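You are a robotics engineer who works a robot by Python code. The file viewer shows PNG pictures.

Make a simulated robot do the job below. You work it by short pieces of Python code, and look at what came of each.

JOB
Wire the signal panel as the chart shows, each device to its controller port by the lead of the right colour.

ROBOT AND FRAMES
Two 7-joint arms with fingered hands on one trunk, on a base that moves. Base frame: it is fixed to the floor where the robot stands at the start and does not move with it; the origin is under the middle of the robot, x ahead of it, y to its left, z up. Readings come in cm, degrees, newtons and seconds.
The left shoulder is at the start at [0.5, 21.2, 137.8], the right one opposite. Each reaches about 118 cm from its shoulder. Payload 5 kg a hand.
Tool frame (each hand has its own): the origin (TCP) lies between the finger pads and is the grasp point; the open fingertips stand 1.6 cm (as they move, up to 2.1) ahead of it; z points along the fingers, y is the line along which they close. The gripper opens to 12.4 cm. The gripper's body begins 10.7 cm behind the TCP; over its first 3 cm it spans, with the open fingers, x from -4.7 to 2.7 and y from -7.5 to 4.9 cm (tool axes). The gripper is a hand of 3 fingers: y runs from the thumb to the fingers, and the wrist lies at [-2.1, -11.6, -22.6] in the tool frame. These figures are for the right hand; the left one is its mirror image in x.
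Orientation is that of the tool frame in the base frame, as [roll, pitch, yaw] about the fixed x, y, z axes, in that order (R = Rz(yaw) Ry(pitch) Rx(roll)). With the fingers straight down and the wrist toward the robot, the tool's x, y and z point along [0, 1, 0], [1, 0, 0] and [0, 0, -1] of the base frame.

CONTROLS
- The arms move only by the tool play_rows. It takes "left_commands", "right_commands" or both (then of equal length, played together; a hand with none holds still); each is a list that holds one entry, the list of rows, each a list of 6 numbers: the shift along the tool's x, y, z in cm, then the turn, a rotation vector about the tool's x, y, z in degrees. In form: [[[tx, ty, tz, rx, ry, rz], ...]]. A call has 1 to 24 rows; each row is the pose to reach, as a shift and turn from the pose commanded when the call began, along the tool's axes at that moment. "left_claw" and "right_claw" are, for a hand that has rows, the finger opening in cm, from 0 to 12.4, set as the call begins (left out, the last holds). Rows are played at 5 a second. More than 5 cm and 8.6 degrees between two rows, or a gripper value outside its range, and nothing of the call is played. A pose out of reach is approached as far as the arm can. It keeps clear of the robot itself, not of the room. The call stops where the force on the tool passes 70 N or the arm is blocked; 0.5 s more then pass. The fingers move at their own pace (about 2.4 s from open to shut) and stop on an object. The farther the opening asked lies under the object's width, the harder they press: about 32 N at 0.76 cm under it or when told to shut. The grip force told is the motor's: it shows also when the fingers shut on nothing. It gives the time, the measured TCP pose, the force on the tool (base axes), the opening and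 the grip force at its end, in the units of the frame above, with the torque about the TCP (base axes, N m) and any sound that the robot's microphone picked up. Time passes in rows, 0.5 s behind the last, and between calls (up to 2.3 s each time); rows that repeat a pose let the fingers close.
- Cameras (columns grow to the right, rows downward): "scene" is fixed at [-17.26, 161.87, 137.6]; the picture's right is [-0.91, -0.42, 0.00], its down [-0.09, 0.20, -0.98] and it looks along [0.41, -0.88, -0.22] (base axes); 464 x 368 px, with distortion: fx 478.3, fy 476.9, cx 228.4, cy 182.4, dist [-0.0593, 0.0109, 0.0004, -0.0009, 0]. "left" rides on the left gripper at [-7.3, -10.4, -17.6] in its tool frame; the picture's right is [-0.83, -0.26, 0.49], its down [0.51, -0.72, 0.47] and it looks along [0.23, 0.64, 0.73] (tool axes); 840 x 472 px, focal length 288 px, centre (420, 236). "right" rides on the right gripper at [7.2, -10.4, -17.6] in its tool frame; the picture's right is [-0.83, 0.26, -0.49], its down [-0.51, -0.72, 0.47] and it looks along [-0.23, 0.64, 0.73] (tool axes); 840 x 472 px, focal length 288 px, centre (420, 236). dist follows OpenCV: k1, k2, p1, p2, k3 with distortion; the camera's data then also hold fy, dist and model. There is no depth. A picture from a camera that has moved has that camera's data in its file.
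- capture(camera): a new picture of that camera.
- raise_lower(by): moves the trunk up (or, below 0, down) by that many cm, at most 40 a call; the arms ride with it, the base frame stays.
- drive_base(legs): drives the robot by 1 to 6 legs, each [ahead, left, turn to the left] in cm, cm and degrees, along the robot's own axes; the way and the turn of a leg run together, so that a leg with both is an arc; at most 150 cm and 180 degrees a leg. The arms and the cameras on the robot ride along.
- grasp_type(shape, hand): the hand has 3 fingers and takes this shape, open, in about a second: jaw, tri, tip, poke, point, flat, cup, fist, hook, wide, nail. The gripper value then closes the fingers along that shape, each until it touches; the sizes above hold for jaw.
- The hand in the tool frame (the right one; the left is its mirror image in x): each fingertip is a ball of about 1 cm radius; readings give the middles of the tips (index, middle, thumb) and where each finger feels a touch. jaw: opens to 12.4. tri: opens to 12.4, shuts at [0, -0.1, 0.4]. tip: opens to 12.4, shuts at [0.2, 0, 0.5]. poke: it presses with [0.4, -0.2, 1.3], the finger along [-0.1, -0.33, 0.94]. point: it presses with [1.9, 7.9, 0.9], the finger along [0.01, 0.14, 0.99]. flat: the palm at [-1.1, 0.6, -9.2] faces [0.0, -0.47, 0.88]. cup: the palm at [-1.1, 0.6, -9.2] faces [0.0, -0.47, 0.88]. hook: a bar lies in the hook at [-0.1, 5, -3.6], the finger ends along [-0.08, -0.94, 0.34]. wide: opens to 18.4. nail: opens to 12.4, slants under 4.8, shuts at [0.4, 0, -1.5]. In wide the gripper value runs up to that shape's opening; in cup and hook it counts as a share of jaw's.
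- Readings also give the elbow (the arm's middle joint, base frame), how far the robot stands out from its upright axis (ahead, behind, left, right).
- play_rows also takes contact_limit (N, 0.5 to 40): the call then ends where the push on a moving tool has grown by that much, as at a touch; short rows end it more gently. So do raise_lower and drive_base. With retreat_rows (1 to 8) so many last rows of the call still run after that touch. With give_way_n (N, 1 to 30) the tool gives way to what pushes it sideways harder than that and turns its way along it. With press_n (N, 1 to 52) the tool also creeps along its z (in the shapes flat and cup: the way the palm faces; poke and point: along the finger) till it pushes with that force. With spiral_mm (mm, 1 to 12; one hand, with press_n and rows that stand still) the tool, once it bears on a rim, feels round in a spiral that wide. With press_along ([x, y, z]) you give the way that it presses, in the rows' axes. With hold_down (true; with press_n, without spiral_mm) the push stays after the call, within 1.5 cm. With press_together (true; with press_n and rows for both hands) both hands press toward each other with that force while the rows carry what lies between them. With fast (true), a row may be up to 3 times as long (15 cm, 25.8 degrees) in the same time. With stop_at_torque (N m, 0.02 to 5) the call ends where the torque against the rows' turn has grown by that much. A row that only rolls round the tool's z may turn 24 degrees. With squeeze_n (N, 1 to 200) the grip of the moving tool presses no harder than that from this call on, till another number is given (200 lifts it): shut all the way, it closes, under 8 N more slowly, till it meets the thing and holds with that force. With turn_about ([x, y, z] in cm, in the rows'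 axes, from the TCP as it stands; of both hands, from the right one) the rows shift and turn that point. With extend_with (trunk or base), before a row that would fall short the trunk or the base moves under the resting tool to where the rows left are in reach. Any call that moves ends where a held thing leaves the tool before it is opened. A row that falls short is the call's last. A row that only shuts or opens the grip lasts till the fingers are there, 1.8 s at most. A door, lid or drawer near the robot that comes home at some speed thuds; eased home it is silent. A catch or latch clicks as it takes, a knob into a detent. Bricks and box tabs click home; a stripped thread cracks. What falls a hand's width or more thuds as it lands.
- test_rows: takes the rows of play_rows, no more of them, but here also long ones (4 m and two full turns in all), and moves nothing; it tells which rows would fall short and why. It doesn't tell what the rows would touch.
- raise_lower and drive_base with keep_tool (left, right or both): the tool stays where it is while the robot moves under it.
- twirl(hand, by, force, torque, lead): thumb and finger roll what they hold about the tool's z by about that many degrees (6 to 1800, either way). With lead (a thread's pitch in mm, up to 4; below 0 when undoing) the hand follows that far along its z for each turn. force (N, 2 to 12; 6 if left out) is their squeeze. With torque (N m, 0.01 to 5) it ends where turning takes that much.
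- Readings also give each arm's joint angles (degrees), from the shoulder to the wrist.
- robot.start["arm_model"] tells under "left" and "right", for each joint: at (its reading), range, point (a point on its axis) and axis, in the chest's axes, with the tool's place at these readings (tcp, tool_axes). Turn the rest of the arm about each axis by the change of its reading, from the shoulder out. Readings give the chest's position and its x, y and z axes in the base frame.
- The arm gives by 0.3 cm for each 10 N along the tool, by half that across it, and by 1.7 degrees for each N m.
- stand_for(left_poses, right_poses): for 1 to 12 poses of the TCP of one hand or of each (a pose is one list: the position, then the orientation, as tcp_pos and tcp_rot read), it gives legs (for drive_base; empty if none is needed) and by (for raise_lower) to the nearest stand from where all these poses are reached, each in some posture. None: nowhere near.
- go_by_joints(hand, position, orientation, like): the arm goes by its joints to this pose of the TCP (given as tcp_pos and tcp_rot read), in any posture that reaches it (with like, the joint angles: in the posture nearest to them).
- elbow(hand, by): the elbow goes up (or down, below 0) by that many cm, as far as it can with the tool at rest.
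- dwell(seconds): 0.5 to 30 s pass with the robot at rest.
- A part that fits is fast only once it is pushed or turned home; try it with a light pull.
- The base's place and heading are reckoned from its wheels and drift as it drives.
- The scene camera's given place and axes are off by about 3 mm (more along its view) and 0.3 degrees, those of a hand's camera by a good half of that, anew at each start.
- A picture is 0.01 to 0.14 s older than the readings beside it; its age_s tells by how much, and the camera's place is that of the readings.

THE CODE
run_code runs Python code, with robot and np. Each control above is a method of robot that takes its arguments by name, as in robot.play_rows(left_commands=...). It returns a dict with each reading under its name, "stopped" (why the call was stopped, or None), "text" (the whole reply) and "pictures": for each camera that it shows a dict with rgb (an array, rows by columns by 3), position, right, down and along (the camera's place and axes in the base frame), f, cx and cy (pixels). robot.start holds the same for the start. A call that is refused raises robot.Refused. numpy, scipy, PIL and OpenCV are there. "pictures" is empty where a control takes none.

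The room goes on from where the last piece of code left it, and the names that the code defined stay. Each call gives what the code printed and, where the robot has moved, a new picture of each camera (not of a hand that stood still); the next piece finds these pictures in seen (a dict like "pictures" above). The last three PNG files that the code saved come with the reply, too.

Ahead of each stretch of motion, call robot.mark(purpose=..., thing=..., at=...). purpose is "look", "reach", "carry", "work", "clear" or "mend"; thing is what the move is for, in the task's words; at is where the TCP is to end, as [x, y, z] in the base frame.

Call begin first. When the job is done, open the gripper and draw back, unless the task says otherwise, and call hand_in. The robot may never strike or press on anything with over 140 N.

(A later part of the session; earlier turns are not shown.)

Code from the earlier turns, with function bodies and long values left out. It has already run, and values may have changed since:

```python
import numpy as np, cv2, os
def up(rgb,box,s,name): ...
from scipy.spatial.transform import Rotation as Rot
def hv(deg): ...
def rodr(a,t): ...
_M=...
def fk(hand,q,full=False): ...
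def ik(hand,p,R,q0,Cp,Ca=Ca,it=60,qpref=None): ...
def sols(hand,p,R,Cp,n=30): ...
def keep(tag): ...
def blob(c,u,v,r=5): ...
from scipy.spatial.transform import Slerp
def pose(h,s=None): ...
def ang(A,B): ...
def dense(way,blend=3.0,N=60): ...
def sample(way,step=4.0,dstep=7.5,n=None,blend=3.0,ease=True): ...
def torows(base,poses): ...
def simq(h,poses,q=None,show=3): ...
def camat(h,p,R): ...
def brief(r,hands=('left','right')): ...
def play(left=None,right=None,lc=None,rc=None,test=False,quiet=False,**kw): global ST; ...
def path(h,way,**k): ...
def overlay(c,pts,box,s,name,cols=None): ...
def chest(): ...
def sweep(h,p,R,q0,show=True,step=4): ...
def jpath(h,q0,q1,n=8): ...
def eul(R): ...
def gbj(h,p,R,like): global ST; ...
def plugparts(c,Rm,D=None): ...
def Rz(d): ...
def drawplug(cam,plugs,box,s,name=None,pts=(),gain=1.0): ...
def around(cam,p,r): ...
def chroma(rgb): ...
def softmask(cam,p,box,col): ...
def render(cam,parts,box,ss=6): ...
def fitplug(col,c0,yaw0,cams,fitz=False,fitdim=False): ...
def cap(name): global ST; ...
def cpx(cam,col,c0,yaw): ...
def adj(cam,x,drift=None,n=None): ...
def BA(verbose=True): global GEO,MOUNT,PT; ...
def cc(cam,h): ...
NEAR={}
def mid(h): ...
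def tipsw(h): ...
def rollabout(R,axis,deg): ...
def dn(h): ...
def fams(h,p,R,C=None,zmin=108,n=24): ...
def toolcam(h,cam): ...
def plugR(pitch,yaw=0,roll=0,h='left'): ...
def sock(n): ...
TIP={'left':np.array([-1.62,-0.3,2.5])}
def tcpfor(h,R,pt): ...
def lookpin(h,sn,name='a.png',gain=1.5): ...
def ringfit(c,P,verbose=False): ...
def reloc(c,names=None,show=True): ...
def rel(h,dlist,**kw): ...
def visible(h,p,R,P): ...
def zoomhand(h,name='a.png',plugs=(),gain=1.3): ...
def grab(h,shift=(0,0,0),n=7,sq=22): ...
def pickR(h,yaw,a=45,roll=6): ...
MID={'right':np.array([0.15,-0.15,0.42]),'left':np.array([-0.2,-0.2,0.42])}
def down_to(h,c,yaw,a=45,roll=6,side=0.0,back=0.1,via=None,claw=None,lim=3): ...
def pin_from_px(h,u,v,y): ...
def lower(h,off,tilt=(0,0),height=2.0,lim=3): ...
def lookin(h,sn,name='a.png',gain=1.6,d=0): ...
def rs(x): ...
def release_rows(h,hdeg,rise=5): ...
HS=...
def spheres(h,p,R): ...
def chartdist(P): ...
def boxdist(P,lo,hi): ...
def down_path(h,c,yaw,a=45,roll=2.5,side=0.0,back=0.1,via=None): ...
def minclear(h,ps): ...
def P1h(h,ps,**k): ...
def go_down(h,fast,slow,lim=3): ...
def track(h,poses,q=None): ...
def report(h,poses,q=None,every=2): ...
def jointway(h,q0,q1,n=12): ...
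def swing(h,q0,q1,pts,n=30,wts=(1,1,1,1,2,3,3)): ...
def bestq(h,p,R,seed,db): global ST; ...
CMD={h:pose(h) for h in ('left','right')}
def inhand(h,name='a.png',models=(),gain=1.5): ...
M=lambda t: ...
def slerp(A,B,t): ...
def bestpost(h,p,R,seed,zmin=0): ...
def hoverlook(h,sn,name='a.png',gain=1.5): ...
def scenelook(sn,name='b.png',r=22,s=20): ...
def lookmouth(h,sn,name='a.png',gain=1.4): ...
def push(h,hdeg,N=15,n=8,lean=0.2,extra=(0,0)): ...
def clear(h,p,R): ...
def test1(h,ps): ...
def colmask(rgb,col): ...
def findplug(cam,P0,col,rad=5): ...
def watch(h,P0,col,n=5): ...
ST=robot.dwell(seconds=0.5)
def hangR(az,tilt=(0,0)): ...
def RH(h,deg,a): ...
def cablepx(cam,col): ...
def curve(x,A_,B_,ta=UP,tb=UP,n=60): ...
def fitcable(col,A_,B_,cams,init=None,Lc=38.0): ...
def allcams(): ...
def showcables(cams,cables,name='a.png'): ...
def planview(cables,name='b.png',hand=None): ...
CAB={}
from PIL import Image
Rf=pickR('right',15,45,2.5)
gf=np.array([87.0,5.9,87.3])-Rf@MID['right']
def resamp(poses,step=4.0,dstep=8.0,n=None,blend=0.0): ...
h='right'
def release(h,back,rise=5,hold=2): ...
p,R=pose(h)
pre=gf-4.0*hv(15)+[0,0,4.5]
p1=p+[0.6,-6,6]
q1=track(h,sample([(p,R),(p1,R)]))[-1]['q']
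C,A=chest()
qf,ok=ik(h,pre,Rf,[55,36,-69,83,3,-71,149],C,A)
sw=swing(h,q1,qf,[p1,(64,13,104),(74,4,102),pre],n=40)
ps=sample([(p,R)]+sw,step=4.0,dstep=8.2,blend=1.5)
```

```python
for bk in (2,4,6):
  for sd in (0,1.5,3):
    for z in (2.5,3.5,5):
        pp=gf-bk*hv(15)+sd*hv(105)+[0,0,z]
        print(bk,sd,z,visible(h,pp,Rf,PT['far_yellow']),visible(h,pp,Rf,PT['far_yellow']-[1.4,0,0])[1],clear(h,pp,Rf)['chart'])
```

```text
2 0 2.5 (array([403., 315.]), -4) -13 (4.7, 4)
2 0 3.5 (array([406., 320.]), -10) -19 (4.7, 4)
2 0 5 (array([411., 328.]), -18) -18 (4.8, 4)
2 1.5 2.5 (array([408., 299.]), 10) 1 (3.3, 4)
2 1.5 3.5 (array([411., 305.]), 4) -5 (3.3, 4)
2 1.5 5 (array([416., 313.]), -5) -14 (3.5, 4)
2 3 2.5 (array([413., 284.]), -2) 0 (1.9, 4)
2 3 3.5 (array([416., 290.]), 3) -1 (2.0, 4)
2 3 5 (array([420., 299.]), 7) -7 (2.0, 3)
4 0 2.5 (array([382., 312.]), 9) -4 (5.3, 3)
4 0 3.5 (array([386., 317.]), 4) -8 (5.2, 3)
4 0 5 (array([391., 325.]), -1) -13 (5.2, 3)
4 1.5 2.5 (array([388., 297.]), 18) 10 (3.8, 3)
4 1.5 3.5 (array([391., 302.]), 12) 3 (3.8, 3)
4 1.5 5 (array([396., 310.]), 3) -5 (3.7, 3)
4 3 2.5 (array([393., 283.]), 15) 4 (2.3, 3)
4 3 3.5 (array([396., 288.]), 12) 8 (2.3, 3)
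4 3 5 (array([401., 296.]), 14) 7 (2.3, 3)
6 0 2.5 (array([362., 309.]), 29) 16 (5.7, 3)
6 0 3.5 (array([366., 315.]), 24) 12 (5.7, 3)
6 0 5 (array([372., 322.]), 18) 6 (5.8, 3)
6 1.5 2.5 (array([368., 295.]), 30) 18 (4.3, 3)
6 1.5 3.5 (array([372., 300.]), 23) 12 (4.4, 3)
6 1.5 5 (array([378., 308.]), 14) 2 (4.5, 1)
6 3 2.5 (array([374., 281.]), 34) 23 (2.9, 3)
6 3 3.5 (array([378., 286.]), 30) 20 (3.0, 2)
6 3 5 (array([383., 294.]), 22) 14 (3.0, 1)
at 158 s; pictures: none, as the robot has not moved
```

```python
pre=gf-6.0*hv(15)+0.8*hv(105)+[0,0,3.5]
qf,ok=ik(h,pre,Rf,[62,40,-80,93,8,-77,155],C,A)
sw=swing(h,q1,qf,[p1,(64,13,103),(73,5,101),pre],n=40)
hold,_=release(h,268)
ps=sample([(p,R)]+sw,step=4.0,dstep=8.3,blend=1.5)
tr=report(h,ps,every=6); print(len(ps))
robot.mark(purpose='clear',thing='green lead plug in port 6',at=[float(x) for x in p1])
r=P1h(h,hold+[hold[-1]]+ps[:3],rc=2.6)
Image.fromarray(cap(h)[0]['rgb']).save('a.png')
```

```text
0 ok [60. 29. 93.] [  60.   26.  -61.   76.  109. -103. -139.] dq 2 E [ 39.  -8. 112.] W [ 74.  19. 111.]
6 ok [ 62.  21. 100.] [  68.   34.  -64.   87.  103. -100. -102.] dq 8 E [ 39. -14. 119.] W [ 72.  15. 122.]
12 ok [ 63.  16. 102.] [ 72.  38. -68.  94.  89. -94. -55.] dq 8 E [ 39. -17. 122.] W [ 69.  14. 127.]
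18 ok [ 66.  11. 102.] [ 74.  41. -69.  96.  73. -91. -11.] dq 7 E [ 38. -19. 124.] W [ 68.  12. 128.]
24 ok [ 70.   7. 102.] [ 71.  44. -67.  98.  53. -89.  34.] dq 8 E [ 35. -21. 123.] W [ 67.   9. 127.]
30 ok [75.  5. 98.] [ 62.  46. -62. 102.  31. -87.  80.] dq 8 E [ 32. -22. 118.] W [ 64.   9. 121.]
36 ok [79.  5. 93.] [ 47.  41. -55.  99.   5. -81. 129.] dq 8 E [ 28. -19. 110.] W [ 61.  10. 109.]
38 ok [81.  5. 91.] [ 43.  38. -53.  96.  -2. -78. 141.] dq 4 E [ 27. -18. 107.] W [ 61.  11. 106.]
{'chart': (4.8, 22, 0), 'wall': (10.0, 6, 38), 'panel': (1.2, 0, 0), 'table': (3.4, 6, 38)}
39
right err [-0.01 -0.02 -0.23] 0.35
t 160.1 stopped: None
right p [60.79, 24.35, 97.71] rot [171.1, 28.6, -99.7] F [-0.1, 0.1, 0.1] w 2.63 g 0.1 q [62.5, 30.6, -59.8, 80.3, 111.5, -104.9, -133.0] elb [38.6, -11.99, 115.01]
  | right joints allow a turn about the tool's z of: [130.0, -50.0]
  | stops so far: 1
at 160 s; pictures: scene, right, a.png
```

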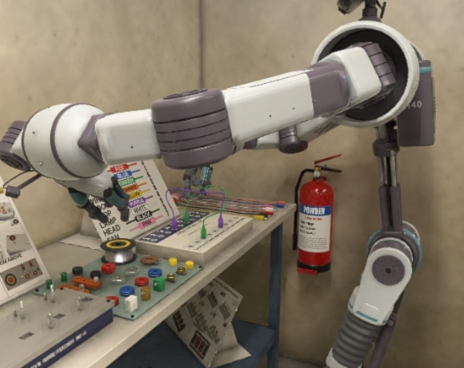

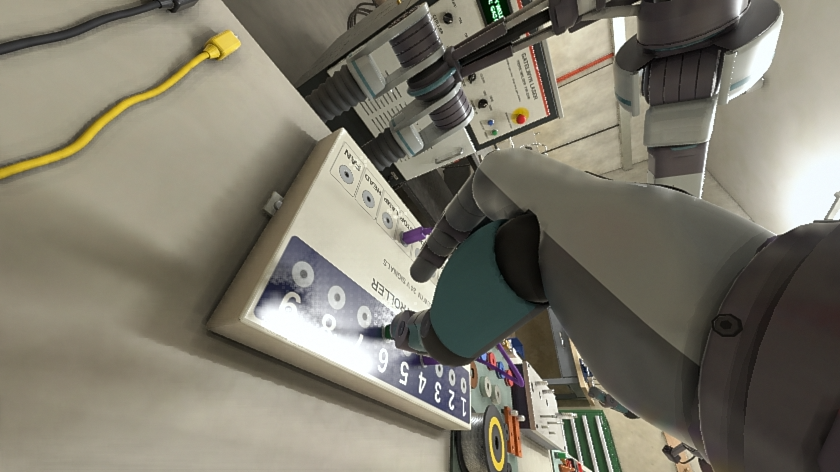

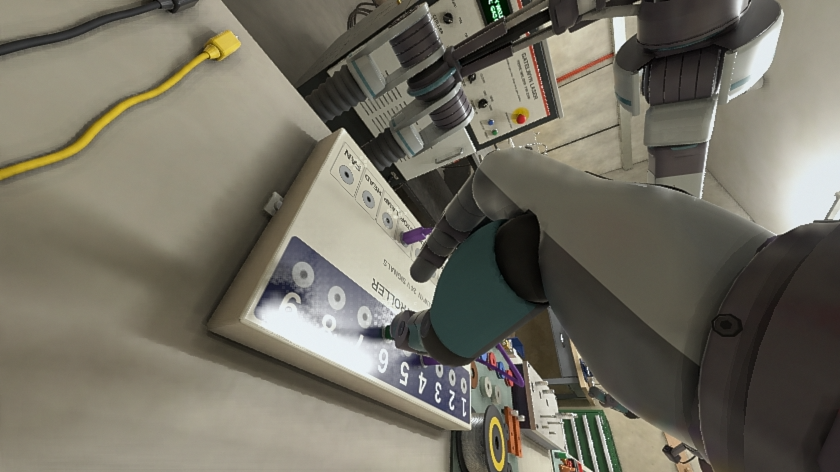

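```python
def panelviews(name='a.png'):
    cs=cap('scene')[0]; cl=cap('left')[0]
    a=cv2.resize(np.asarray(cs['rgb'])[150:270,135:275],None,fx=6,fy=6,interpolation=cv2.INTER_CUBIC)
    b=cv2.resize(np.rot90(np.asarray(cl['rgb'])[340:472,270:460],-1).copy(),(500,720),interpolation=cv2.INTER_CUBIC)
    Image.fromarray(np.hstack([a,b])).save(name)
panelviews()
```

```text
at 160 s; pictures: a.png
```

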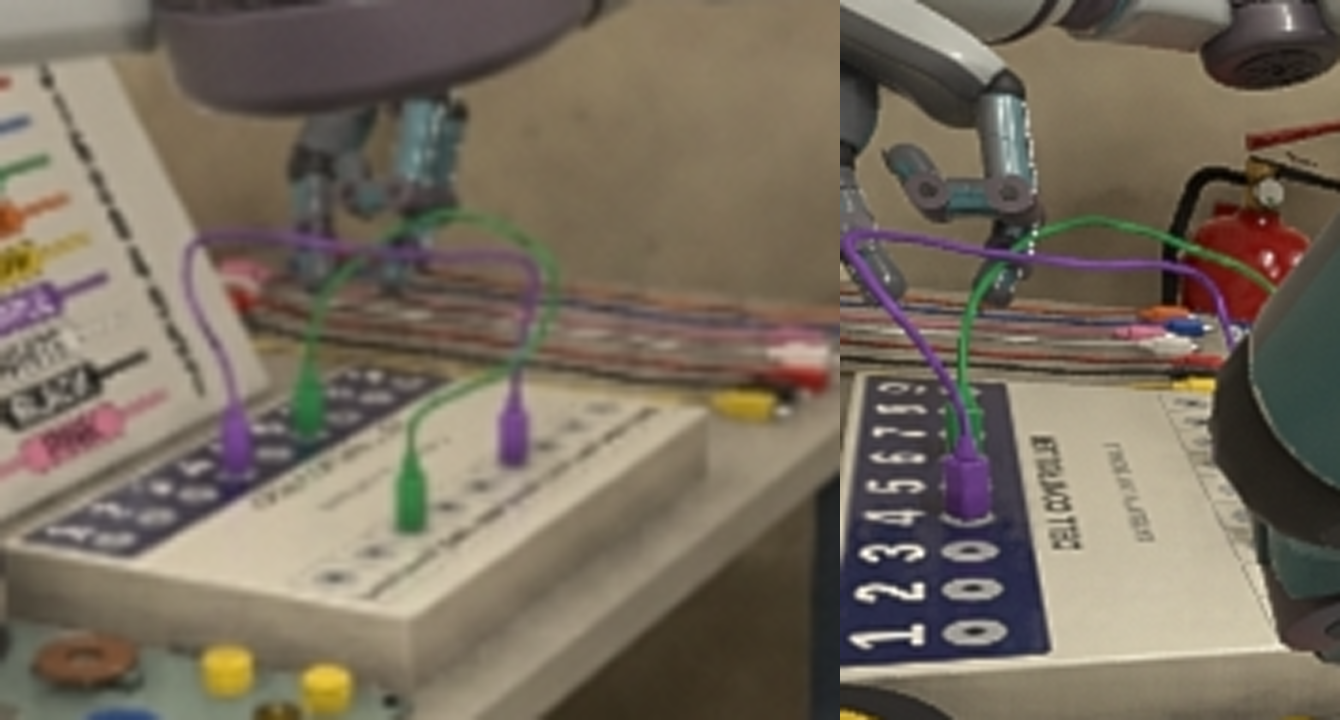

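```python
robot.mark(purpose='reach',thing='yellow lead, far plug',at=[float(x) for x in gf])
r=P1h(h,ps[3:21],rc=2.5,quiet=True); camA=cc(cap(h)[0],h)
if not r['stopped']:
    r=P1h(h,ps[21:])
camB=cc(cap(h)[0],h)
c,yw,_=fitplug('yellow',PT['far_yellow'],0,[camB]); c,yw,_=fitplug('yellow',c,yw,[camB]); print(c,yw)
drawplug(camB,[(c,Rz(yw))],(330,260,450,350),9,'a.png',pts=tipsw(h))
Image.fromarray(camA['rgb']).save('b.png')
```

```text
right err [-0.14 -0.23  0.01] 0.27
t 168.4 stopped: None
right p [80.51, 4.63, 91.0] rot [-176.1, -45.0, 12.3] F [-0.8, 0.4, -0.1] w 2.47 g 0.0 q [43.0, 38.5, -53.0, 96.8, -1.8, -78.1, 140.7] elb [27.22, -17.99, 107.14]
  | right joints allow a turn about the tool's z of: [200.0, -110.0]
  | stops so far: 1
[86.94  5.63 86.83] -0.14066623342549073
at 168 s; pictures: scene, right, a.png, b.png
```

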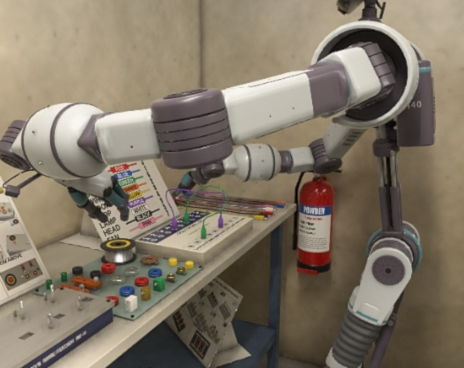

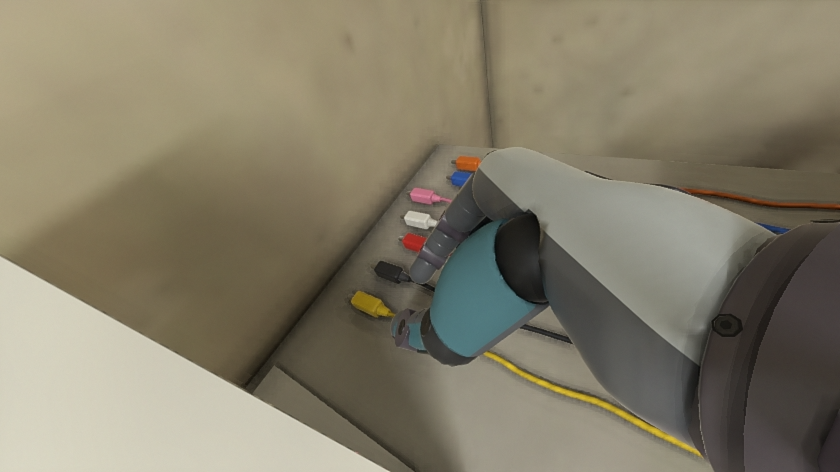

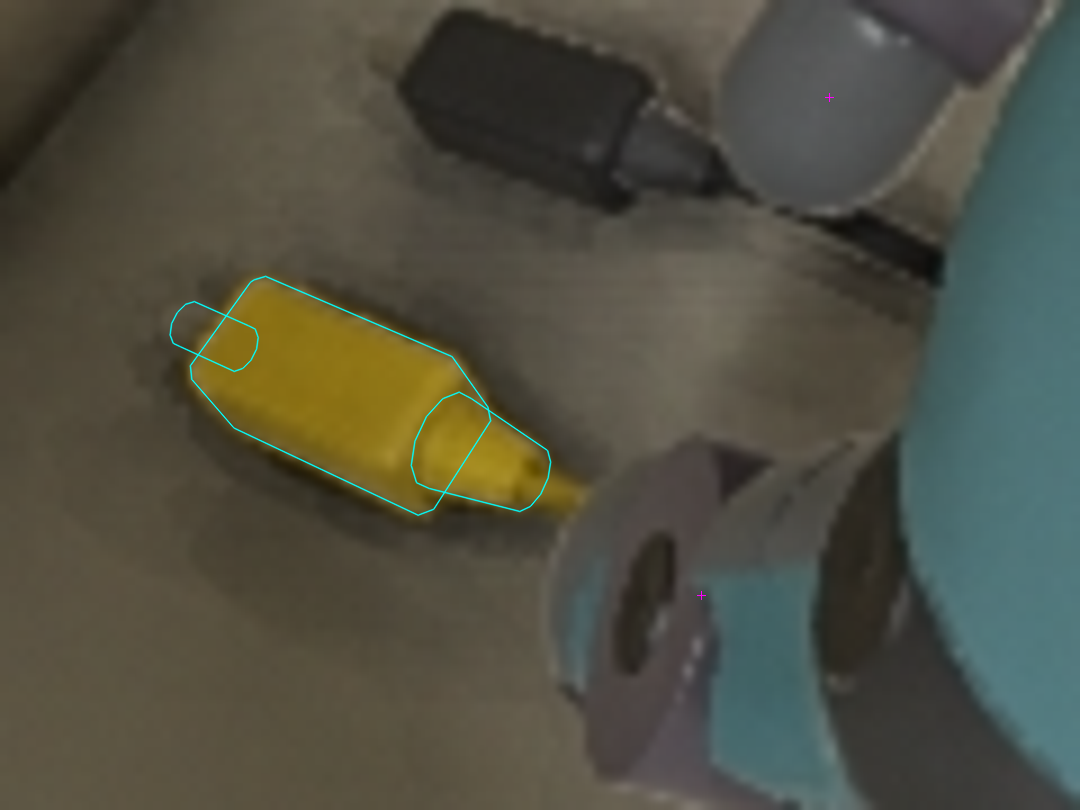

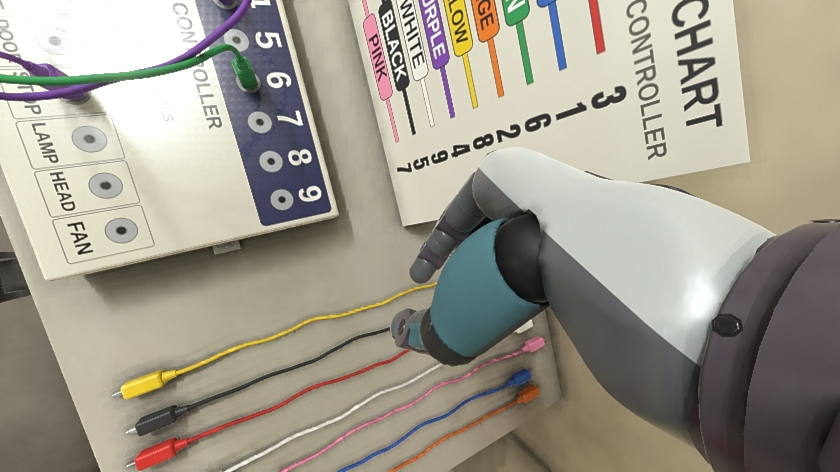

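```python
cy=np.array([86.95,5.68,86.83])
fast,slow=down_path(h,cy,12)
print(minclear(h,fast+slow),len(fast))
r=go_down(h,fast,slow)
cz=zoomhand(h,'a.png',[(cy,Rz(0))])
```

```text
{'chart': (3.1, 23, 9), 'wall': (4.3, 6, 3), 'panel': (7.7, 22, 9), 'table': (-0.5, 6, 9)} 4
right err [-0.14 -0.11  0.31] 0.22
t 171.1 stopped: stopped in row 5 (right hand): the force on the tool changed by as much as was asked; the commanded pose now lies on the row's line, as far along as the tool got
right p [86.35, 5.31, 87.44] rot [-176.7, -44.9, 9.8] F [0.4, 0.1, 1.8] w 2.58 g 0.0 q [46.1, 31.1, -53.3, 83.2, -4.8, -74.4, 141.2] elb [30.81, -12.43, 106.14]
  | right_touch: [[-0.56, 2.62, 1.05], -, -]
  | right joints allow a turn about the tool's z of: [190.0, -170.0]
  | stops so far: 1
  | stopped in row 5 (right hand): the force on the tool changed by as much as was asked; the commanded pose now lies on the row's line, as far along as the tool got
tips [[87.27  3.21 87.14]
 [86.07  7.76 87.3 ]]
at 171 s; pictures: scene, right, a.png
```

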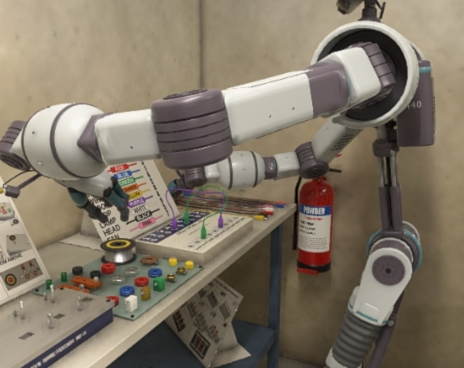

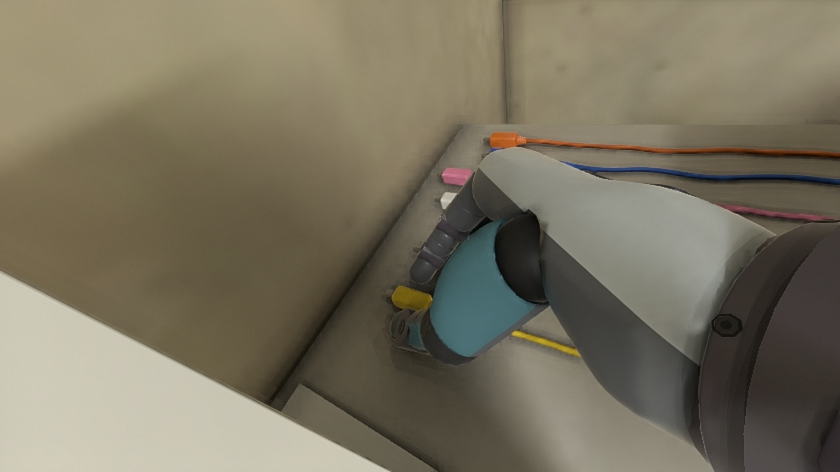

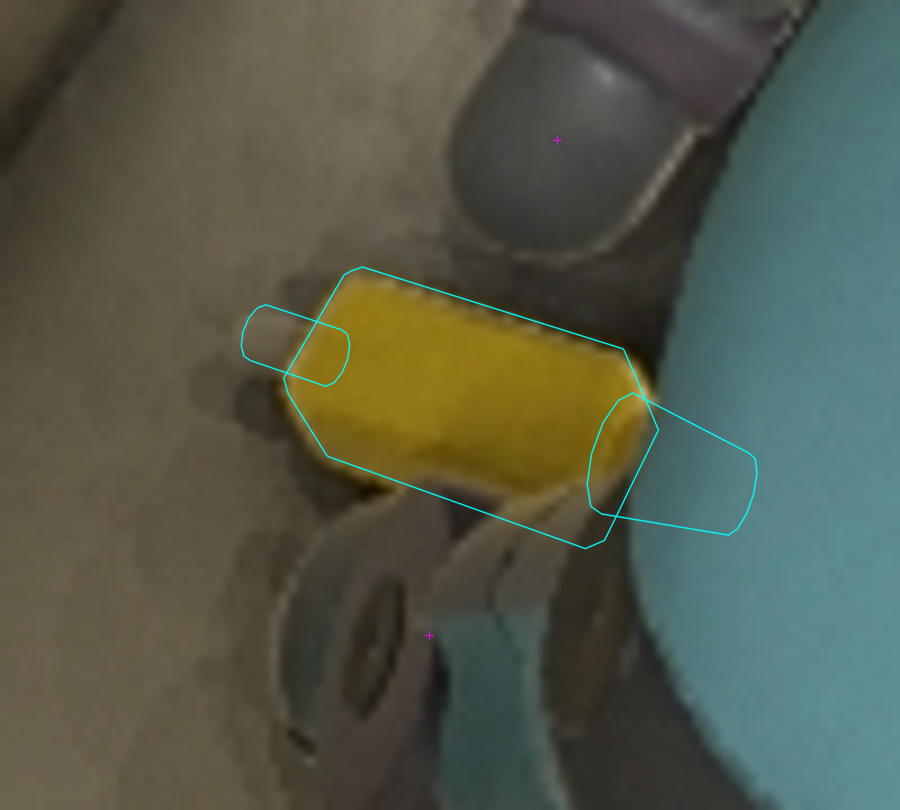

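```python
r=grab(h,(0.15,0.25,0),n=8,sq=8)
cz=zoomhand(h,'a.png',[(cy+[0,0.05,0],Rz(8))])
```

```text
right err [-0.01  0.13  0.11] 0.1
t 173.2 stopped: None
right p [86.49, 5.69, 87.55] rot [-176.6, -44.9, 9.6] F [0.8, 1.5, 3.3] w 1.11 g 8.1 q [46.2, 30.7, -53.2, 82.8, -4.8, -74.3, 141.2] elb [30.65, -12.48, 105.87]
  | left_mean force: [0.17, -0.18, 0.11]
  | right_mean force: [0.19, 0.52, 2.07]
  | right_touch: [[0.39, 0.76, 0.61], -, [-0.15, -1.02, 0.71]]
  | right joints allow a turn about the tool's z of: [190.0, -170.0]
  | stops so far: 1
[[0.34, 1.57, 0.5], [-1.22, -0.4, -7.01], [0.08, -1.49, 0.41]] tips [[87.4   4.28 87.37]
 [86.52  7.23 87.38]]
at 173 s; pictures: scene, right, a.png
```

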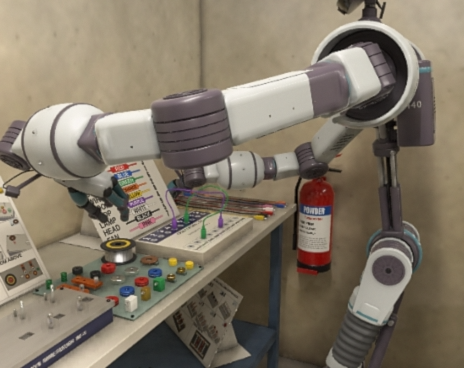

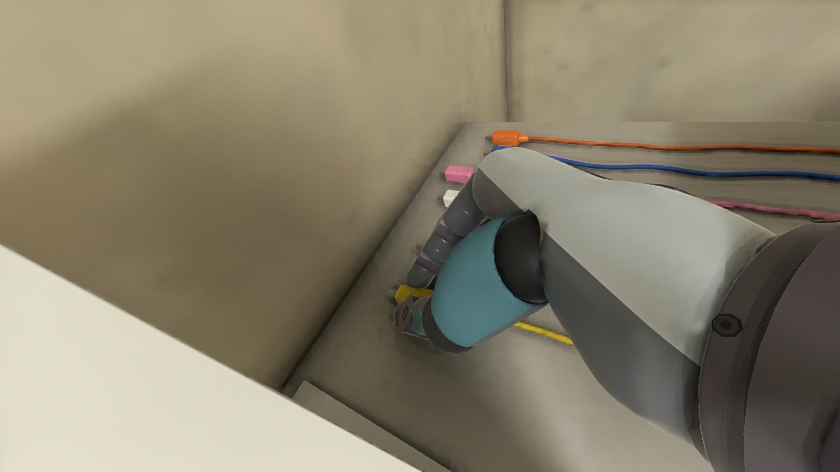

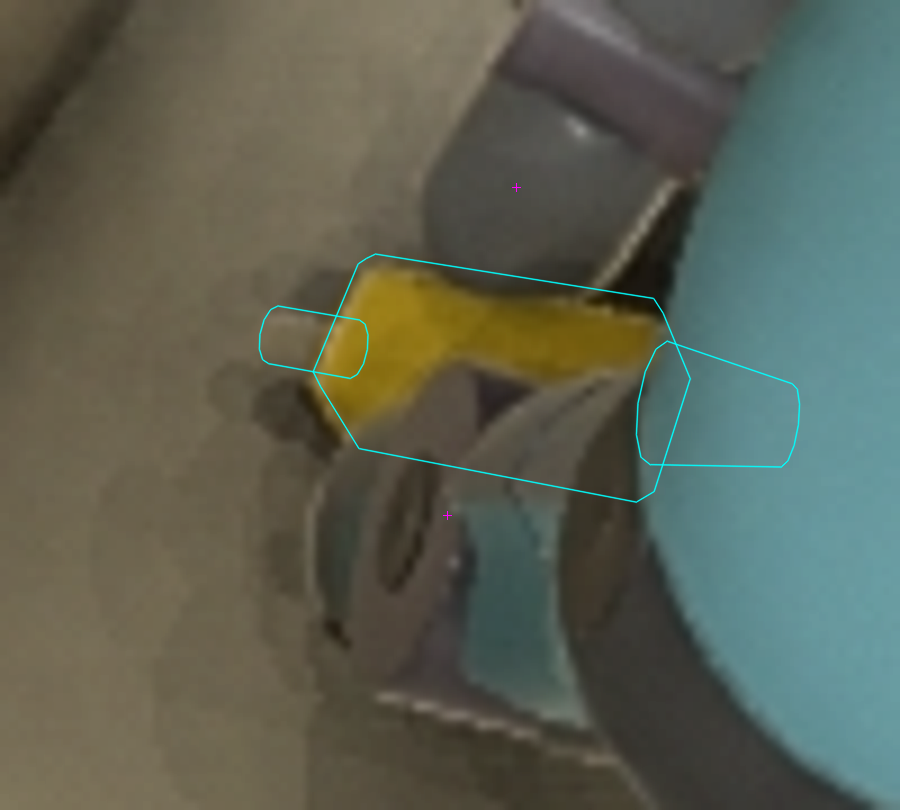

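```python
cL=reloc(cc(cap('left')[0],'left'),show=False); cS=cc(cap('scene')[0],'scene'); cA=reloc(camA,show=False)
XC={}
for col,a_,b_ in (('purple','d6','c4'),('green','d3','c6')):
    CAB[col],XC[col],cost=fitcable(col,sock(a_)+[0,0,4],sock(b_)+[0,0,4],[cL,cS,cA]); print(col,cost)
showcables([cL,cS,cA],CAB,'a.png'); planview(CAB,'b.png')
```

```text
purple 42.88259973020006
green 82.49299494263671
at 173 s; pictures: a.png, b.png
```

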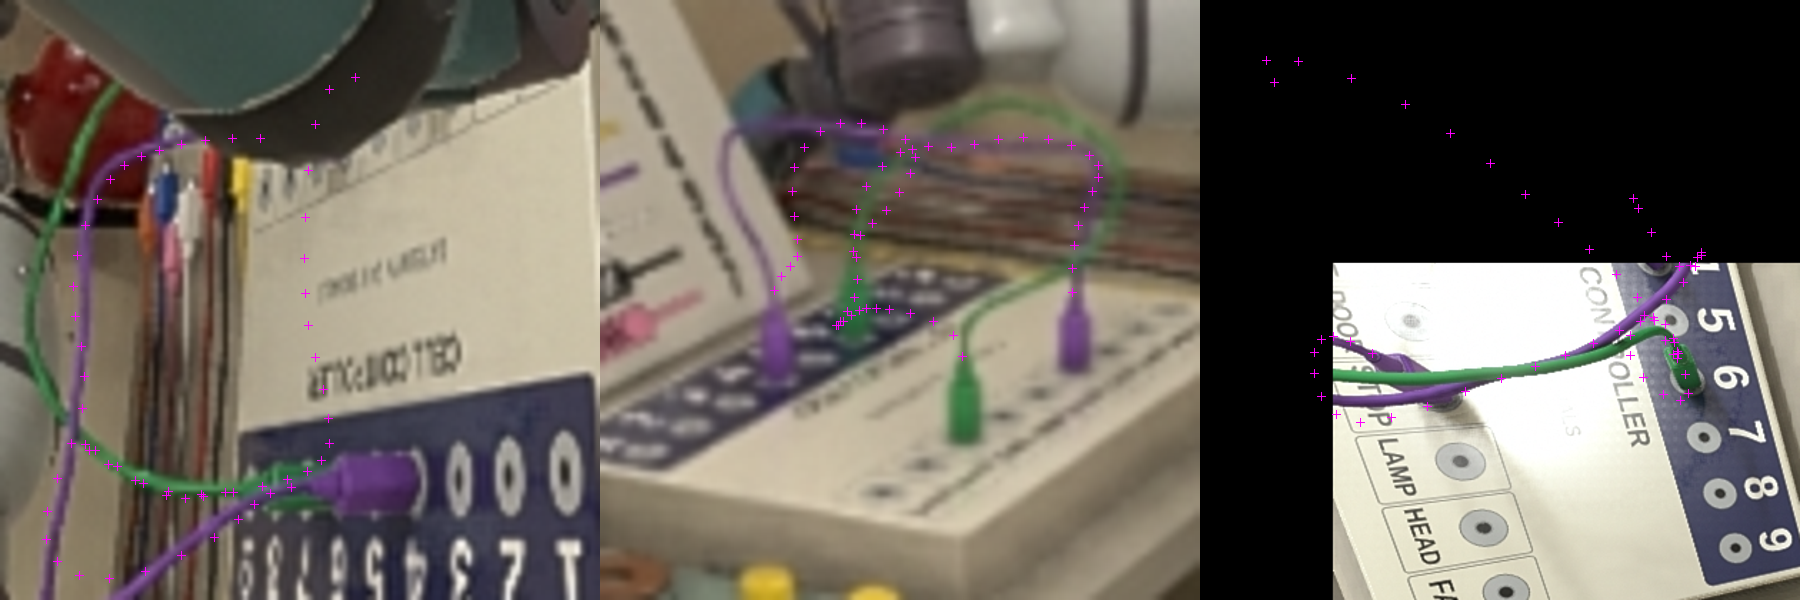

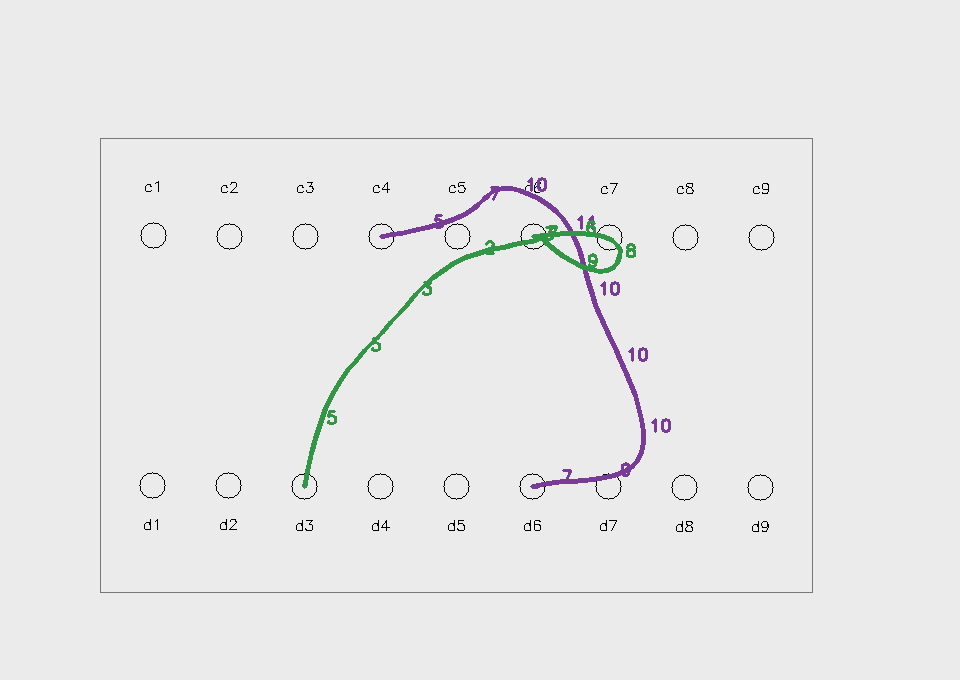

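```python
TIP['right']=np.array([1.5,-0.1,2.55])
p,R=pose(h); q0=np.array(ST[h+'_joint angles'],float)
Rd=RH(h,100,45); hovd=tcpfor(h,Rd,sock('d5')+[0,0,1.8])
def boxclear(h,ps,lo,hi):
    return [round(float(np.min(boxdist(spheres(h,p,R)[0],lo,hi)-spheres(h,p,R)[1])),1) for p,R in ps]
Rk=RH(h,80,35)
way=[(p+[-0.5,0,4],R),((70,7,100),Slerp([0,1],Rot.from_matrix([R,Rk]))(0.45).as_matrix()),((46,17,101),Rk),((39.5,31,98.5),Rd),(hovd+[-5.5,0,0.6],Rd),(hovd,Rd)]
ps=path(h,way,step=3.6,dstep=7.5,blend=3)
tr=report(h,ps); print(len(ps),boxclear(h,ps,(45,26,90),(62,43,103)))
for q_,E_ in sweep(h,hovd,Rd,tr[-1]['q'],show=False)[::2]: print(np.round(q_),np.round(E_))
```

```text
0 ok [86.  6. 89.] [ 47.  31. -53.  85.  -4. -76. 140.] dq 2 E [ 31. -13. 106.] W [ 67.  13. 104.]
2 ok [82.  6. 93.] [ 49.  35. -55.  94.   1. -86. 129.] dq 6 E [ 31. -16. 109.] W [ 64.  14. 110.]
4 ok [78.  6. 96.] [ 52.  38. -58. 101.   5. -95. 117.] dq 6 E [ 32. -18. 111.] W [ 62.  15. 114.]
6 ok [73.  7. 98.] [  55.   40.  -62.  107.    8. -103.  105.] dq 6 E [ 32. -19. 113.] W [ 59.  17. 117.]
8 ok [ 69.   8. 100.] [  59.   40.  -66.  112.   11. -112.   95.] dq 5 E [ 34. -19. 115.] W [ 56.  19. 119.]
9 FAIL [ 66.   9. 100.] [  62.   40.  -72.  114.   13. -115.   92.] dq 5 E [ 35. -19. 116.] W [ 54.  21. 119.]
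10 FAIL [ 63.  10. 100.] [  79.   40.  -94.  116.   27. -115.  102.] dq 22 E [ 39. -19. 126.] W [ 52.  23. 119.]
11 FAIL [ 60.  11. 100.] [  91.   37. -108.  118.   37. -115.  107.] dq 14 E [ 42. -16. 132.] W [ 50.  25. 119.]
12 FAIL [ 58.  12. 101.] [  97.   32. -116.  120.   45. -115.  109.] dq 8 E [ 45. -13. 136.] W [ 48.  27. 118.]
14 ok [ 52.  14. 101.] [ 104.   22. -126.  123.   56. -115.  109.] dq 6 E [ 48.  -6. 141.] W [ 43.  32. 117.]
16 ok [ 46.  17. 101.] [ 106.   11. -130.  125.   66. -115.  108.] dq 5 E [ 50.   3. 143.] W [ 38.  36. 116.]
18 ok [ 43.  23. 100.] [ 104.    5. -128.  128.   64. -115.  110.] dq 3 E [ 50.   9. 142.] W [ 32.  40. 116.]
20 ok [40. 30. 99.] [ 102.   -2. -127.  129.   60. -114.  111.] dq 3 E [ 50.  14. 140.] W [ 27.  43. 116.]
22 ok [43. 35. 96.] [ 100.   -6. -127.  120.   58. -111.  107.] dq 5 E [ 50.  18. 138.] W [ 29.  48. 113.]
24 ok [48. 36. 95.] [ 101.   -5. -128.  115.   56. -106.  101.] dq 2 E [ 50.  17. 139.] W [ 34.  48. 112.]
{'chart': (3.4, 3, 2), 'wall': (4.5, 6, 0), 'panel': (2.9, 6, 24), 'table': (1.7, 6, 0)}
25 [8.6, 8.8, 8.9, 9.3, 9.9, 10.5, 11.2, 10.8, 9.6, 8.3, 7.3, 6.2, 5.0, 3.8, 2.7, 2.2, 1.5, -0.5, -1.3, -1.4, -1.3, -1.3, -1.8, -1.8, -1.8]
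[ 118.  -22. -141.  115.   71.  -84.  112.] [ 44.  29. 151.]
[ 112.  -15. -136.  115.   65.  -93.  109.] [ 47.  24. 147.]
[ 105.   -8. -131.  115.   59. -102.  104.] [ 49.  19. 142.]
[  98.   -3. -125.  115.   52. -110.   98.] [ 50.  15. 136.]
at 173 s; pictures: none, as the robot has not moved
```

```python
def plan2(h,q0,first,pmid,Rmid,seed,pts,tail,step=3.6,dstep=7.5,n=40):
    C,A=chest(); qa=track(h,sample([CMD[h]]+first),q0)[-1]['q'] if first else np.array(q0)
    qb,ok=ik(h,pmid,Rmid,seed,C,A); assert ok,'no ik'
    sw=swing(h,qa,qb,[first[-1][0] if first else CMD[h][0]]+[np.array(x,float) for x in pts]+[pmid],n=n)
    return sample([CMD[h]]+first+sw[1:]+tail,step=step,dstep=dstep,blend=2.0)
Rd=RH(h,104,45); hovd=tcpfor(h,Rd,sock('d5')+[0,0,1.8])
ps=plan2(h,q0,[(p+[-0.3,0,3],R)],np.array([39.5,32,98.]),Rd,[104,-4,-128,127,61,-110,111],[(70,7,100),(46,16,101)],[(hovd+[-5.5,0,0.6],Rd),(hovd,Rd)])
tr=report(h,ps,every=1); print(len(ps),boxclear(h,ps,(45,26,90),(62,43,103)))
print(test1(h,ps[:24]))
```

```text
0 ok [86.  6. 89.] [ 47.  31. -53.  85.  -4. -76. 140.] dq 2 E [ 31. -13. 106.] W [ 67.  13. 104.]
1 ok [84.  6. 92.] [ 46.  34. -53.  91.  -2. -79. 137.] dq 6 E [ 30. -15. 107.] W [ 65.  12. 107.]
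2 ok [81.  6. 94.] [ 46.  38. -53.  98.   0. -81. 133.] dq 6 E [ 29. -17. 108.] W [ 62.  12. 109.]
3 ok [78.  6. 95.] [ 46.  41. -54. 104.   3. -84. 129.] dq 6 E [ 28. -20. 109.] W [ 59.  12. 111.]
4 ok [75.  7. 97.] [ 46.  44. -55. 109.   5. -86. 126.] dq 6 E [ 27. -21. 111.] W [ 56.  11. 114.]
5 ok [72.  7. 99.] [ 46.  46. -55. 114.   8. -89. 122.] dq 5 E [ 26. -23. 112.] W [ 54.  11. 116.]
6 ok [ 69.   8. 100.] [ 47.  48. -56. 119.  11. -93. 118.] dq 5 E [ 26. -24. 113.] W [ 52.  12. 118.]
7 ok [ 66.   9. 100.] [ 48.  49. -57. 123.  13. -96. 114.] dq 4 E [ 26. -24. 113.] W [ 49.  13. 119.]
8 ok [ 62.  10. 100.] [  49.   49.  -58.  126.   16. -100.  111.] dq 4 E [ 26. -25. 114.] W [ 47.  14. 120.]
9 ok [ 59.  11. 100.] [  50.   49.  -60.  129.   18. -104.  107.] dq 4 E [ 26. -25. 114.] W [ 45.  15. 121.]
10 ok [ 56.  12. 101.] [  51.   48.  -62.  132.   20. -108.  103.] dq 4 E [ 27. -24. 114.] W [ 43.  17. 122.]
11 ok [ 53.  13. 101.] [  52.   47.  -64.  135.   21. -112.   99.] dq 4 E [ 28. -23. 114.] W [ 41.  18. 122.]
12 FAIL [ 51.  14. 101.] [  56.   46.  -69.  136.   22. -115.   96.] dq 5 E [ 30. -23. 115.] W [ 39.  20. 123.]
13 FAIL [ 49.  15. 101.] [  68.   46.  -84.  138.   28. -115.  100.] dq 15 E [ 34. -22. 121.] W [ 38.  22. 123.]
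14 FAIL [ 47.  16. 101.] [  78.   43.  -96.  139.   33. -115.  103.] dq 12 E [ 38. -21. 125.] W [ 36.  24. 122.]
15 FAIL [ 46.  17. 101.] [  86.   39. -105.  139.   36. -115.  105.] dq 9 E [ 41. -18. 129.] W [ 35.  26. 122.]
16 ok [ 45.  19. 100.] [  91.   33. -112.  139.   39. -115.  106.] dq 7 E [ 44. -14. 132.] W [ 33.  28. 121.]
17 ok [ 44.  21. 100.] [  95.   25. -117.  138.   43. -115.  107.] dq 7 E [ 47.  -8. 134.] W [ 32.  31. 120.]
18 ok [43. 24. 99.] [  97.   17. -121.  136.   46. -115.  107.] dq 8 E [ 49.  -2. 136.] W [ 30.  34. 119.]
19 ok [41. 27. 99.] [  99.    9. -123.  134.   50. -115.  108.] dq 8 E [ 50.   5. 137.] W [ 28.  38. 118.]
20 ok [40. 30. 98.] [ 100.    1. -125.  131.   53. -115.  108.] dq 8 E [ 50.  12. 138.] W [ 26.  41. 116.]
21 ok [40. 33. 97.] [  99.   -3. -125.  127.   54. -115.  106.] dq 4 E [ 50.  15. 137.] W [ 26.  45. 114.]
22 ok [43. 36. 95.] [  98.   -5. -126.  122.   53. -113.  103.] dq 5 E [ 50.  17. 136.] W [ 28.  47. 113.]
23 ok [46. 36. 95.] [  99.   -4. -127.  118.   51. -109.  100.] dq 3 E [ 50.  16. 137.] W [ 31.  47. 112.]
24 ok [48. 36. 95.] [  99.   -3. -127.  117.   51. -107.   98.] dq 2 E [ 50.  15. 138.] W [ 33.  47. 112.]
{'chart': (3.9, 4, 1), 'wall': (4.5, 6, 0), 'panel': (2.9, 6, 24), 'table': (1.7, 6, 0)}
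25 [8.7, 8.9, 9.8, 11.1, 12.5, 13.9, 14.7, 13.6, 12.5, 11.4, 10.2, 9.2, 8.2, 7.4, 6.5, 5.6, 4.0, 1.3, -1.3, -1.3, -1.3, -1.3, -1.8, -1.8, -1.8]
every row is in reach
at 173 s; pictures: scene
```

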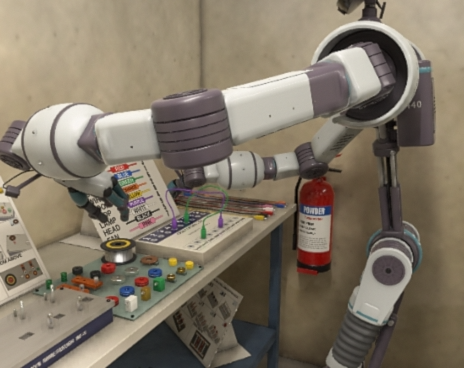

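```python
def adapt(h,ps,lim=9.0,q=None):
    tr=track(h,ps,q); allp=[CMD[h]]+list(ps); cost=np.array([max(t['dq']/lim,1.0) for t in tr]); c=np.r_[0,np.cumsum(cost)]
    m=int(np.ceil(c[-1]-1e-6)); out=[]
    for x in np.linspace(0,c[-1],m+1)[1:]:
        i=min(int(np.searchsorted(c,x-1e-9)),len(c)-1); f=float(np.clip((x-c[i-1])/(c[i]-c[i-1]),0,1))
        out.append((allp[i-1][0]*(1-f)+allp[i][0]*f,Slerp([0,1],Rot.from_matrix([allp[i-1][1],allp[i][1]]))(f).as_matrix()))
    return out
def sl(Ra,Rb,f): return Slerp([0,1],Rot.from_matrix([Ra,Rb]))(f).as_matrix()
Rk=RH(h,85,38)
way=[(p+[-0.5,0,4],R),((71,8,104),sl(R,Rk,0.45)),((50,17,106),Rk),((39.5,31,99),Rd),(hovd+[-5.5,0,0.6],Rd),(hovd,Rd)]
ps=adapt(h,path(h,way,step=4.0,dstep=7.5,blend=3),10)
tr=report(h,ps,every=2); print(len(ps),boxclear(h,ps,(45,26,90),(62,43,103)))
print(test1(h,ps[:24]))
```

```text
0 ok [86.  6. 89.] [ 47.  32. -53.  85.  -4. -76. 140.] dq 2 E [ 31. -13. 106.] W [ 67.  13. 104.]
2 ok [83.  6. 94.] [ 49.  35. -55.  95.   1. -86. 129.] dq 6 E [ 31. -16. 109.] W [ 64.  14. 111.]
4 ok [79.  7. 98.] [ 53.  38. -58. 102.   5. -94. 116.] dq 6 E [ 32. -18. 112.] W [ 62.  15. 115.]
6 ok [ 74.   7. 101.] [  57.   40.  -61.  108.    9. -103.  105.] dq 6 E [ 33. -19. 114.] W [ 59.  17. 119.]
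8 ok [ 70.   8. 104.] [  61.   41.  -65.  113.   12. -111.   94.] dq 5 E [ 34. -19. 116.] W [ 56.  19. 122.]
10 FAIL [ 66.  10. 104.] [  69.   41.  -75.  117.   17. -115.   90.] dq 8 E [ 37. -19. 120.] W [ 54.  22. 123.]
11 FAIL [ 65.  11. 105.] [  78.   41.  -87.  118.   25. -115.   95.] dq 12 E [ 39. -19. 126.] W [ 53.  23. 123.]
12 FAIL [ 63.  11. 105.] [  86.   40.  -97.  119.   31. -115.   98.] dq 9 E [ 41. -18. 130.] W [ 51.  24. 123.]
13 FAIL [ 61.  12. 105.] [  93.   37. -105.  120.   37. -115.   99.] dq 8 E [ 42. -17. 134.] W [ 50.  26. 123.]
14 FAIL [ 59.  13. 105.] [  99.   34. -112.  122.   43. -115.  100.] dq 7 E [ 44. -14. 138.] W [ 48.  28. 123.]
16 ok [ 54.  15. 106.] [ 106.   25. -121.  125.   53. -115.   99.] dq 5 E [ 47.  -8. 143.] W [ 44.  31. 122.]
18 ok [ 49.  18. 105.] [ 109.   16. -125.  128.   60. -115.   98.] dq 5 E [ 49.  -1. 145.] W [ 39.  35. 121.]
20 ok [ 45.  24. 103.] [ 106.    9. -125.  130.   59. -115.  103.] dq 4 E [ 50.   5. 143.] W [ 32.  38. 119.]
22 ok [ 41.  29. 100.] [ 102.    1. -125.  131.   56. -115.  107.] dq 4 E [ 50.  12. 140.] W [ 27.  41. 117.]
24 ok [42. 35. 96.] [  99.   -5. -126.  123.   54. -112.  104.] dq 5 E [ 50.  17. 137.] W [ 28.  46. 113.]
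26 ok [48. 36. 95.] [ 100.   -4. -128.  117.   51. -107.   99.] dq 2 E [ 50.  16. 138.] W [ 33.  47. 112.]
{'chart': (3.3, 3, 2), 'wall': (4.5, 6, 0), 'panel': (2.9, 6, 26), 'table': (1.8, 6, 0)}
27 [8.7, 8.8, 9.2, 9.9, 10.9, 12.1, 13.3, 14.1, 13.6, 12.5, 11.7, 11.1, 10.5, 9.7, 8.9, 8.1, 7.3, 6.5, 5.0, 2.2, -0.4, -1.3, -1.3, -1.3, -1.4, -1.8, -1.8]
every row is in reach
at 173 s; pictures: scene
```

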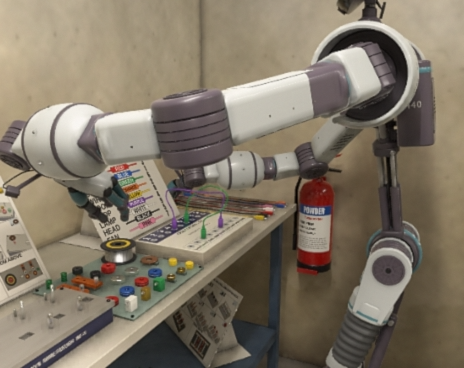

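```python
robot.mark(purpose='carry',thing='yellow lead plug to the DOOR socket',at=[float(x) for x in hovd])
r=P1h(h,ps[:20],rc=0,squeeze_n=20)
print(r['right_fingertips'])
cs=cap('scene')[0]; up(cs['rgb'],(140,120,320,270),6,'a.png')
tc=inhand(h,'b.png')
```

```text
right err [-0.06 -0.04 -0.11] 0.16
t 177.8 stopped: None
right p [47.0, 20.87, 103.93] rot [-179.7, 49.9, 90.6] F [-0.7, 0.2, 0.3] w 1.18 g 8.8 q [111.0, 9.9, -128.3, 129.2, 62.3, -111.0, 102.8] elb [49.22, 3.96, 146.94]
  | right_touch: [[0.28, 0.84, 0.54], -, [0.12, -0.53, 0.25]]
  | right joints allow a turn about the tool's z of: [70.0, -270.0]
  | stops so far: 1
[[0.34, 1.57, 0.5], [-1.15, -0.34, -7.09], [0.21, -1.34, 0.31]]
at 178 s; pictures: scene, right, a.png, b.png
```

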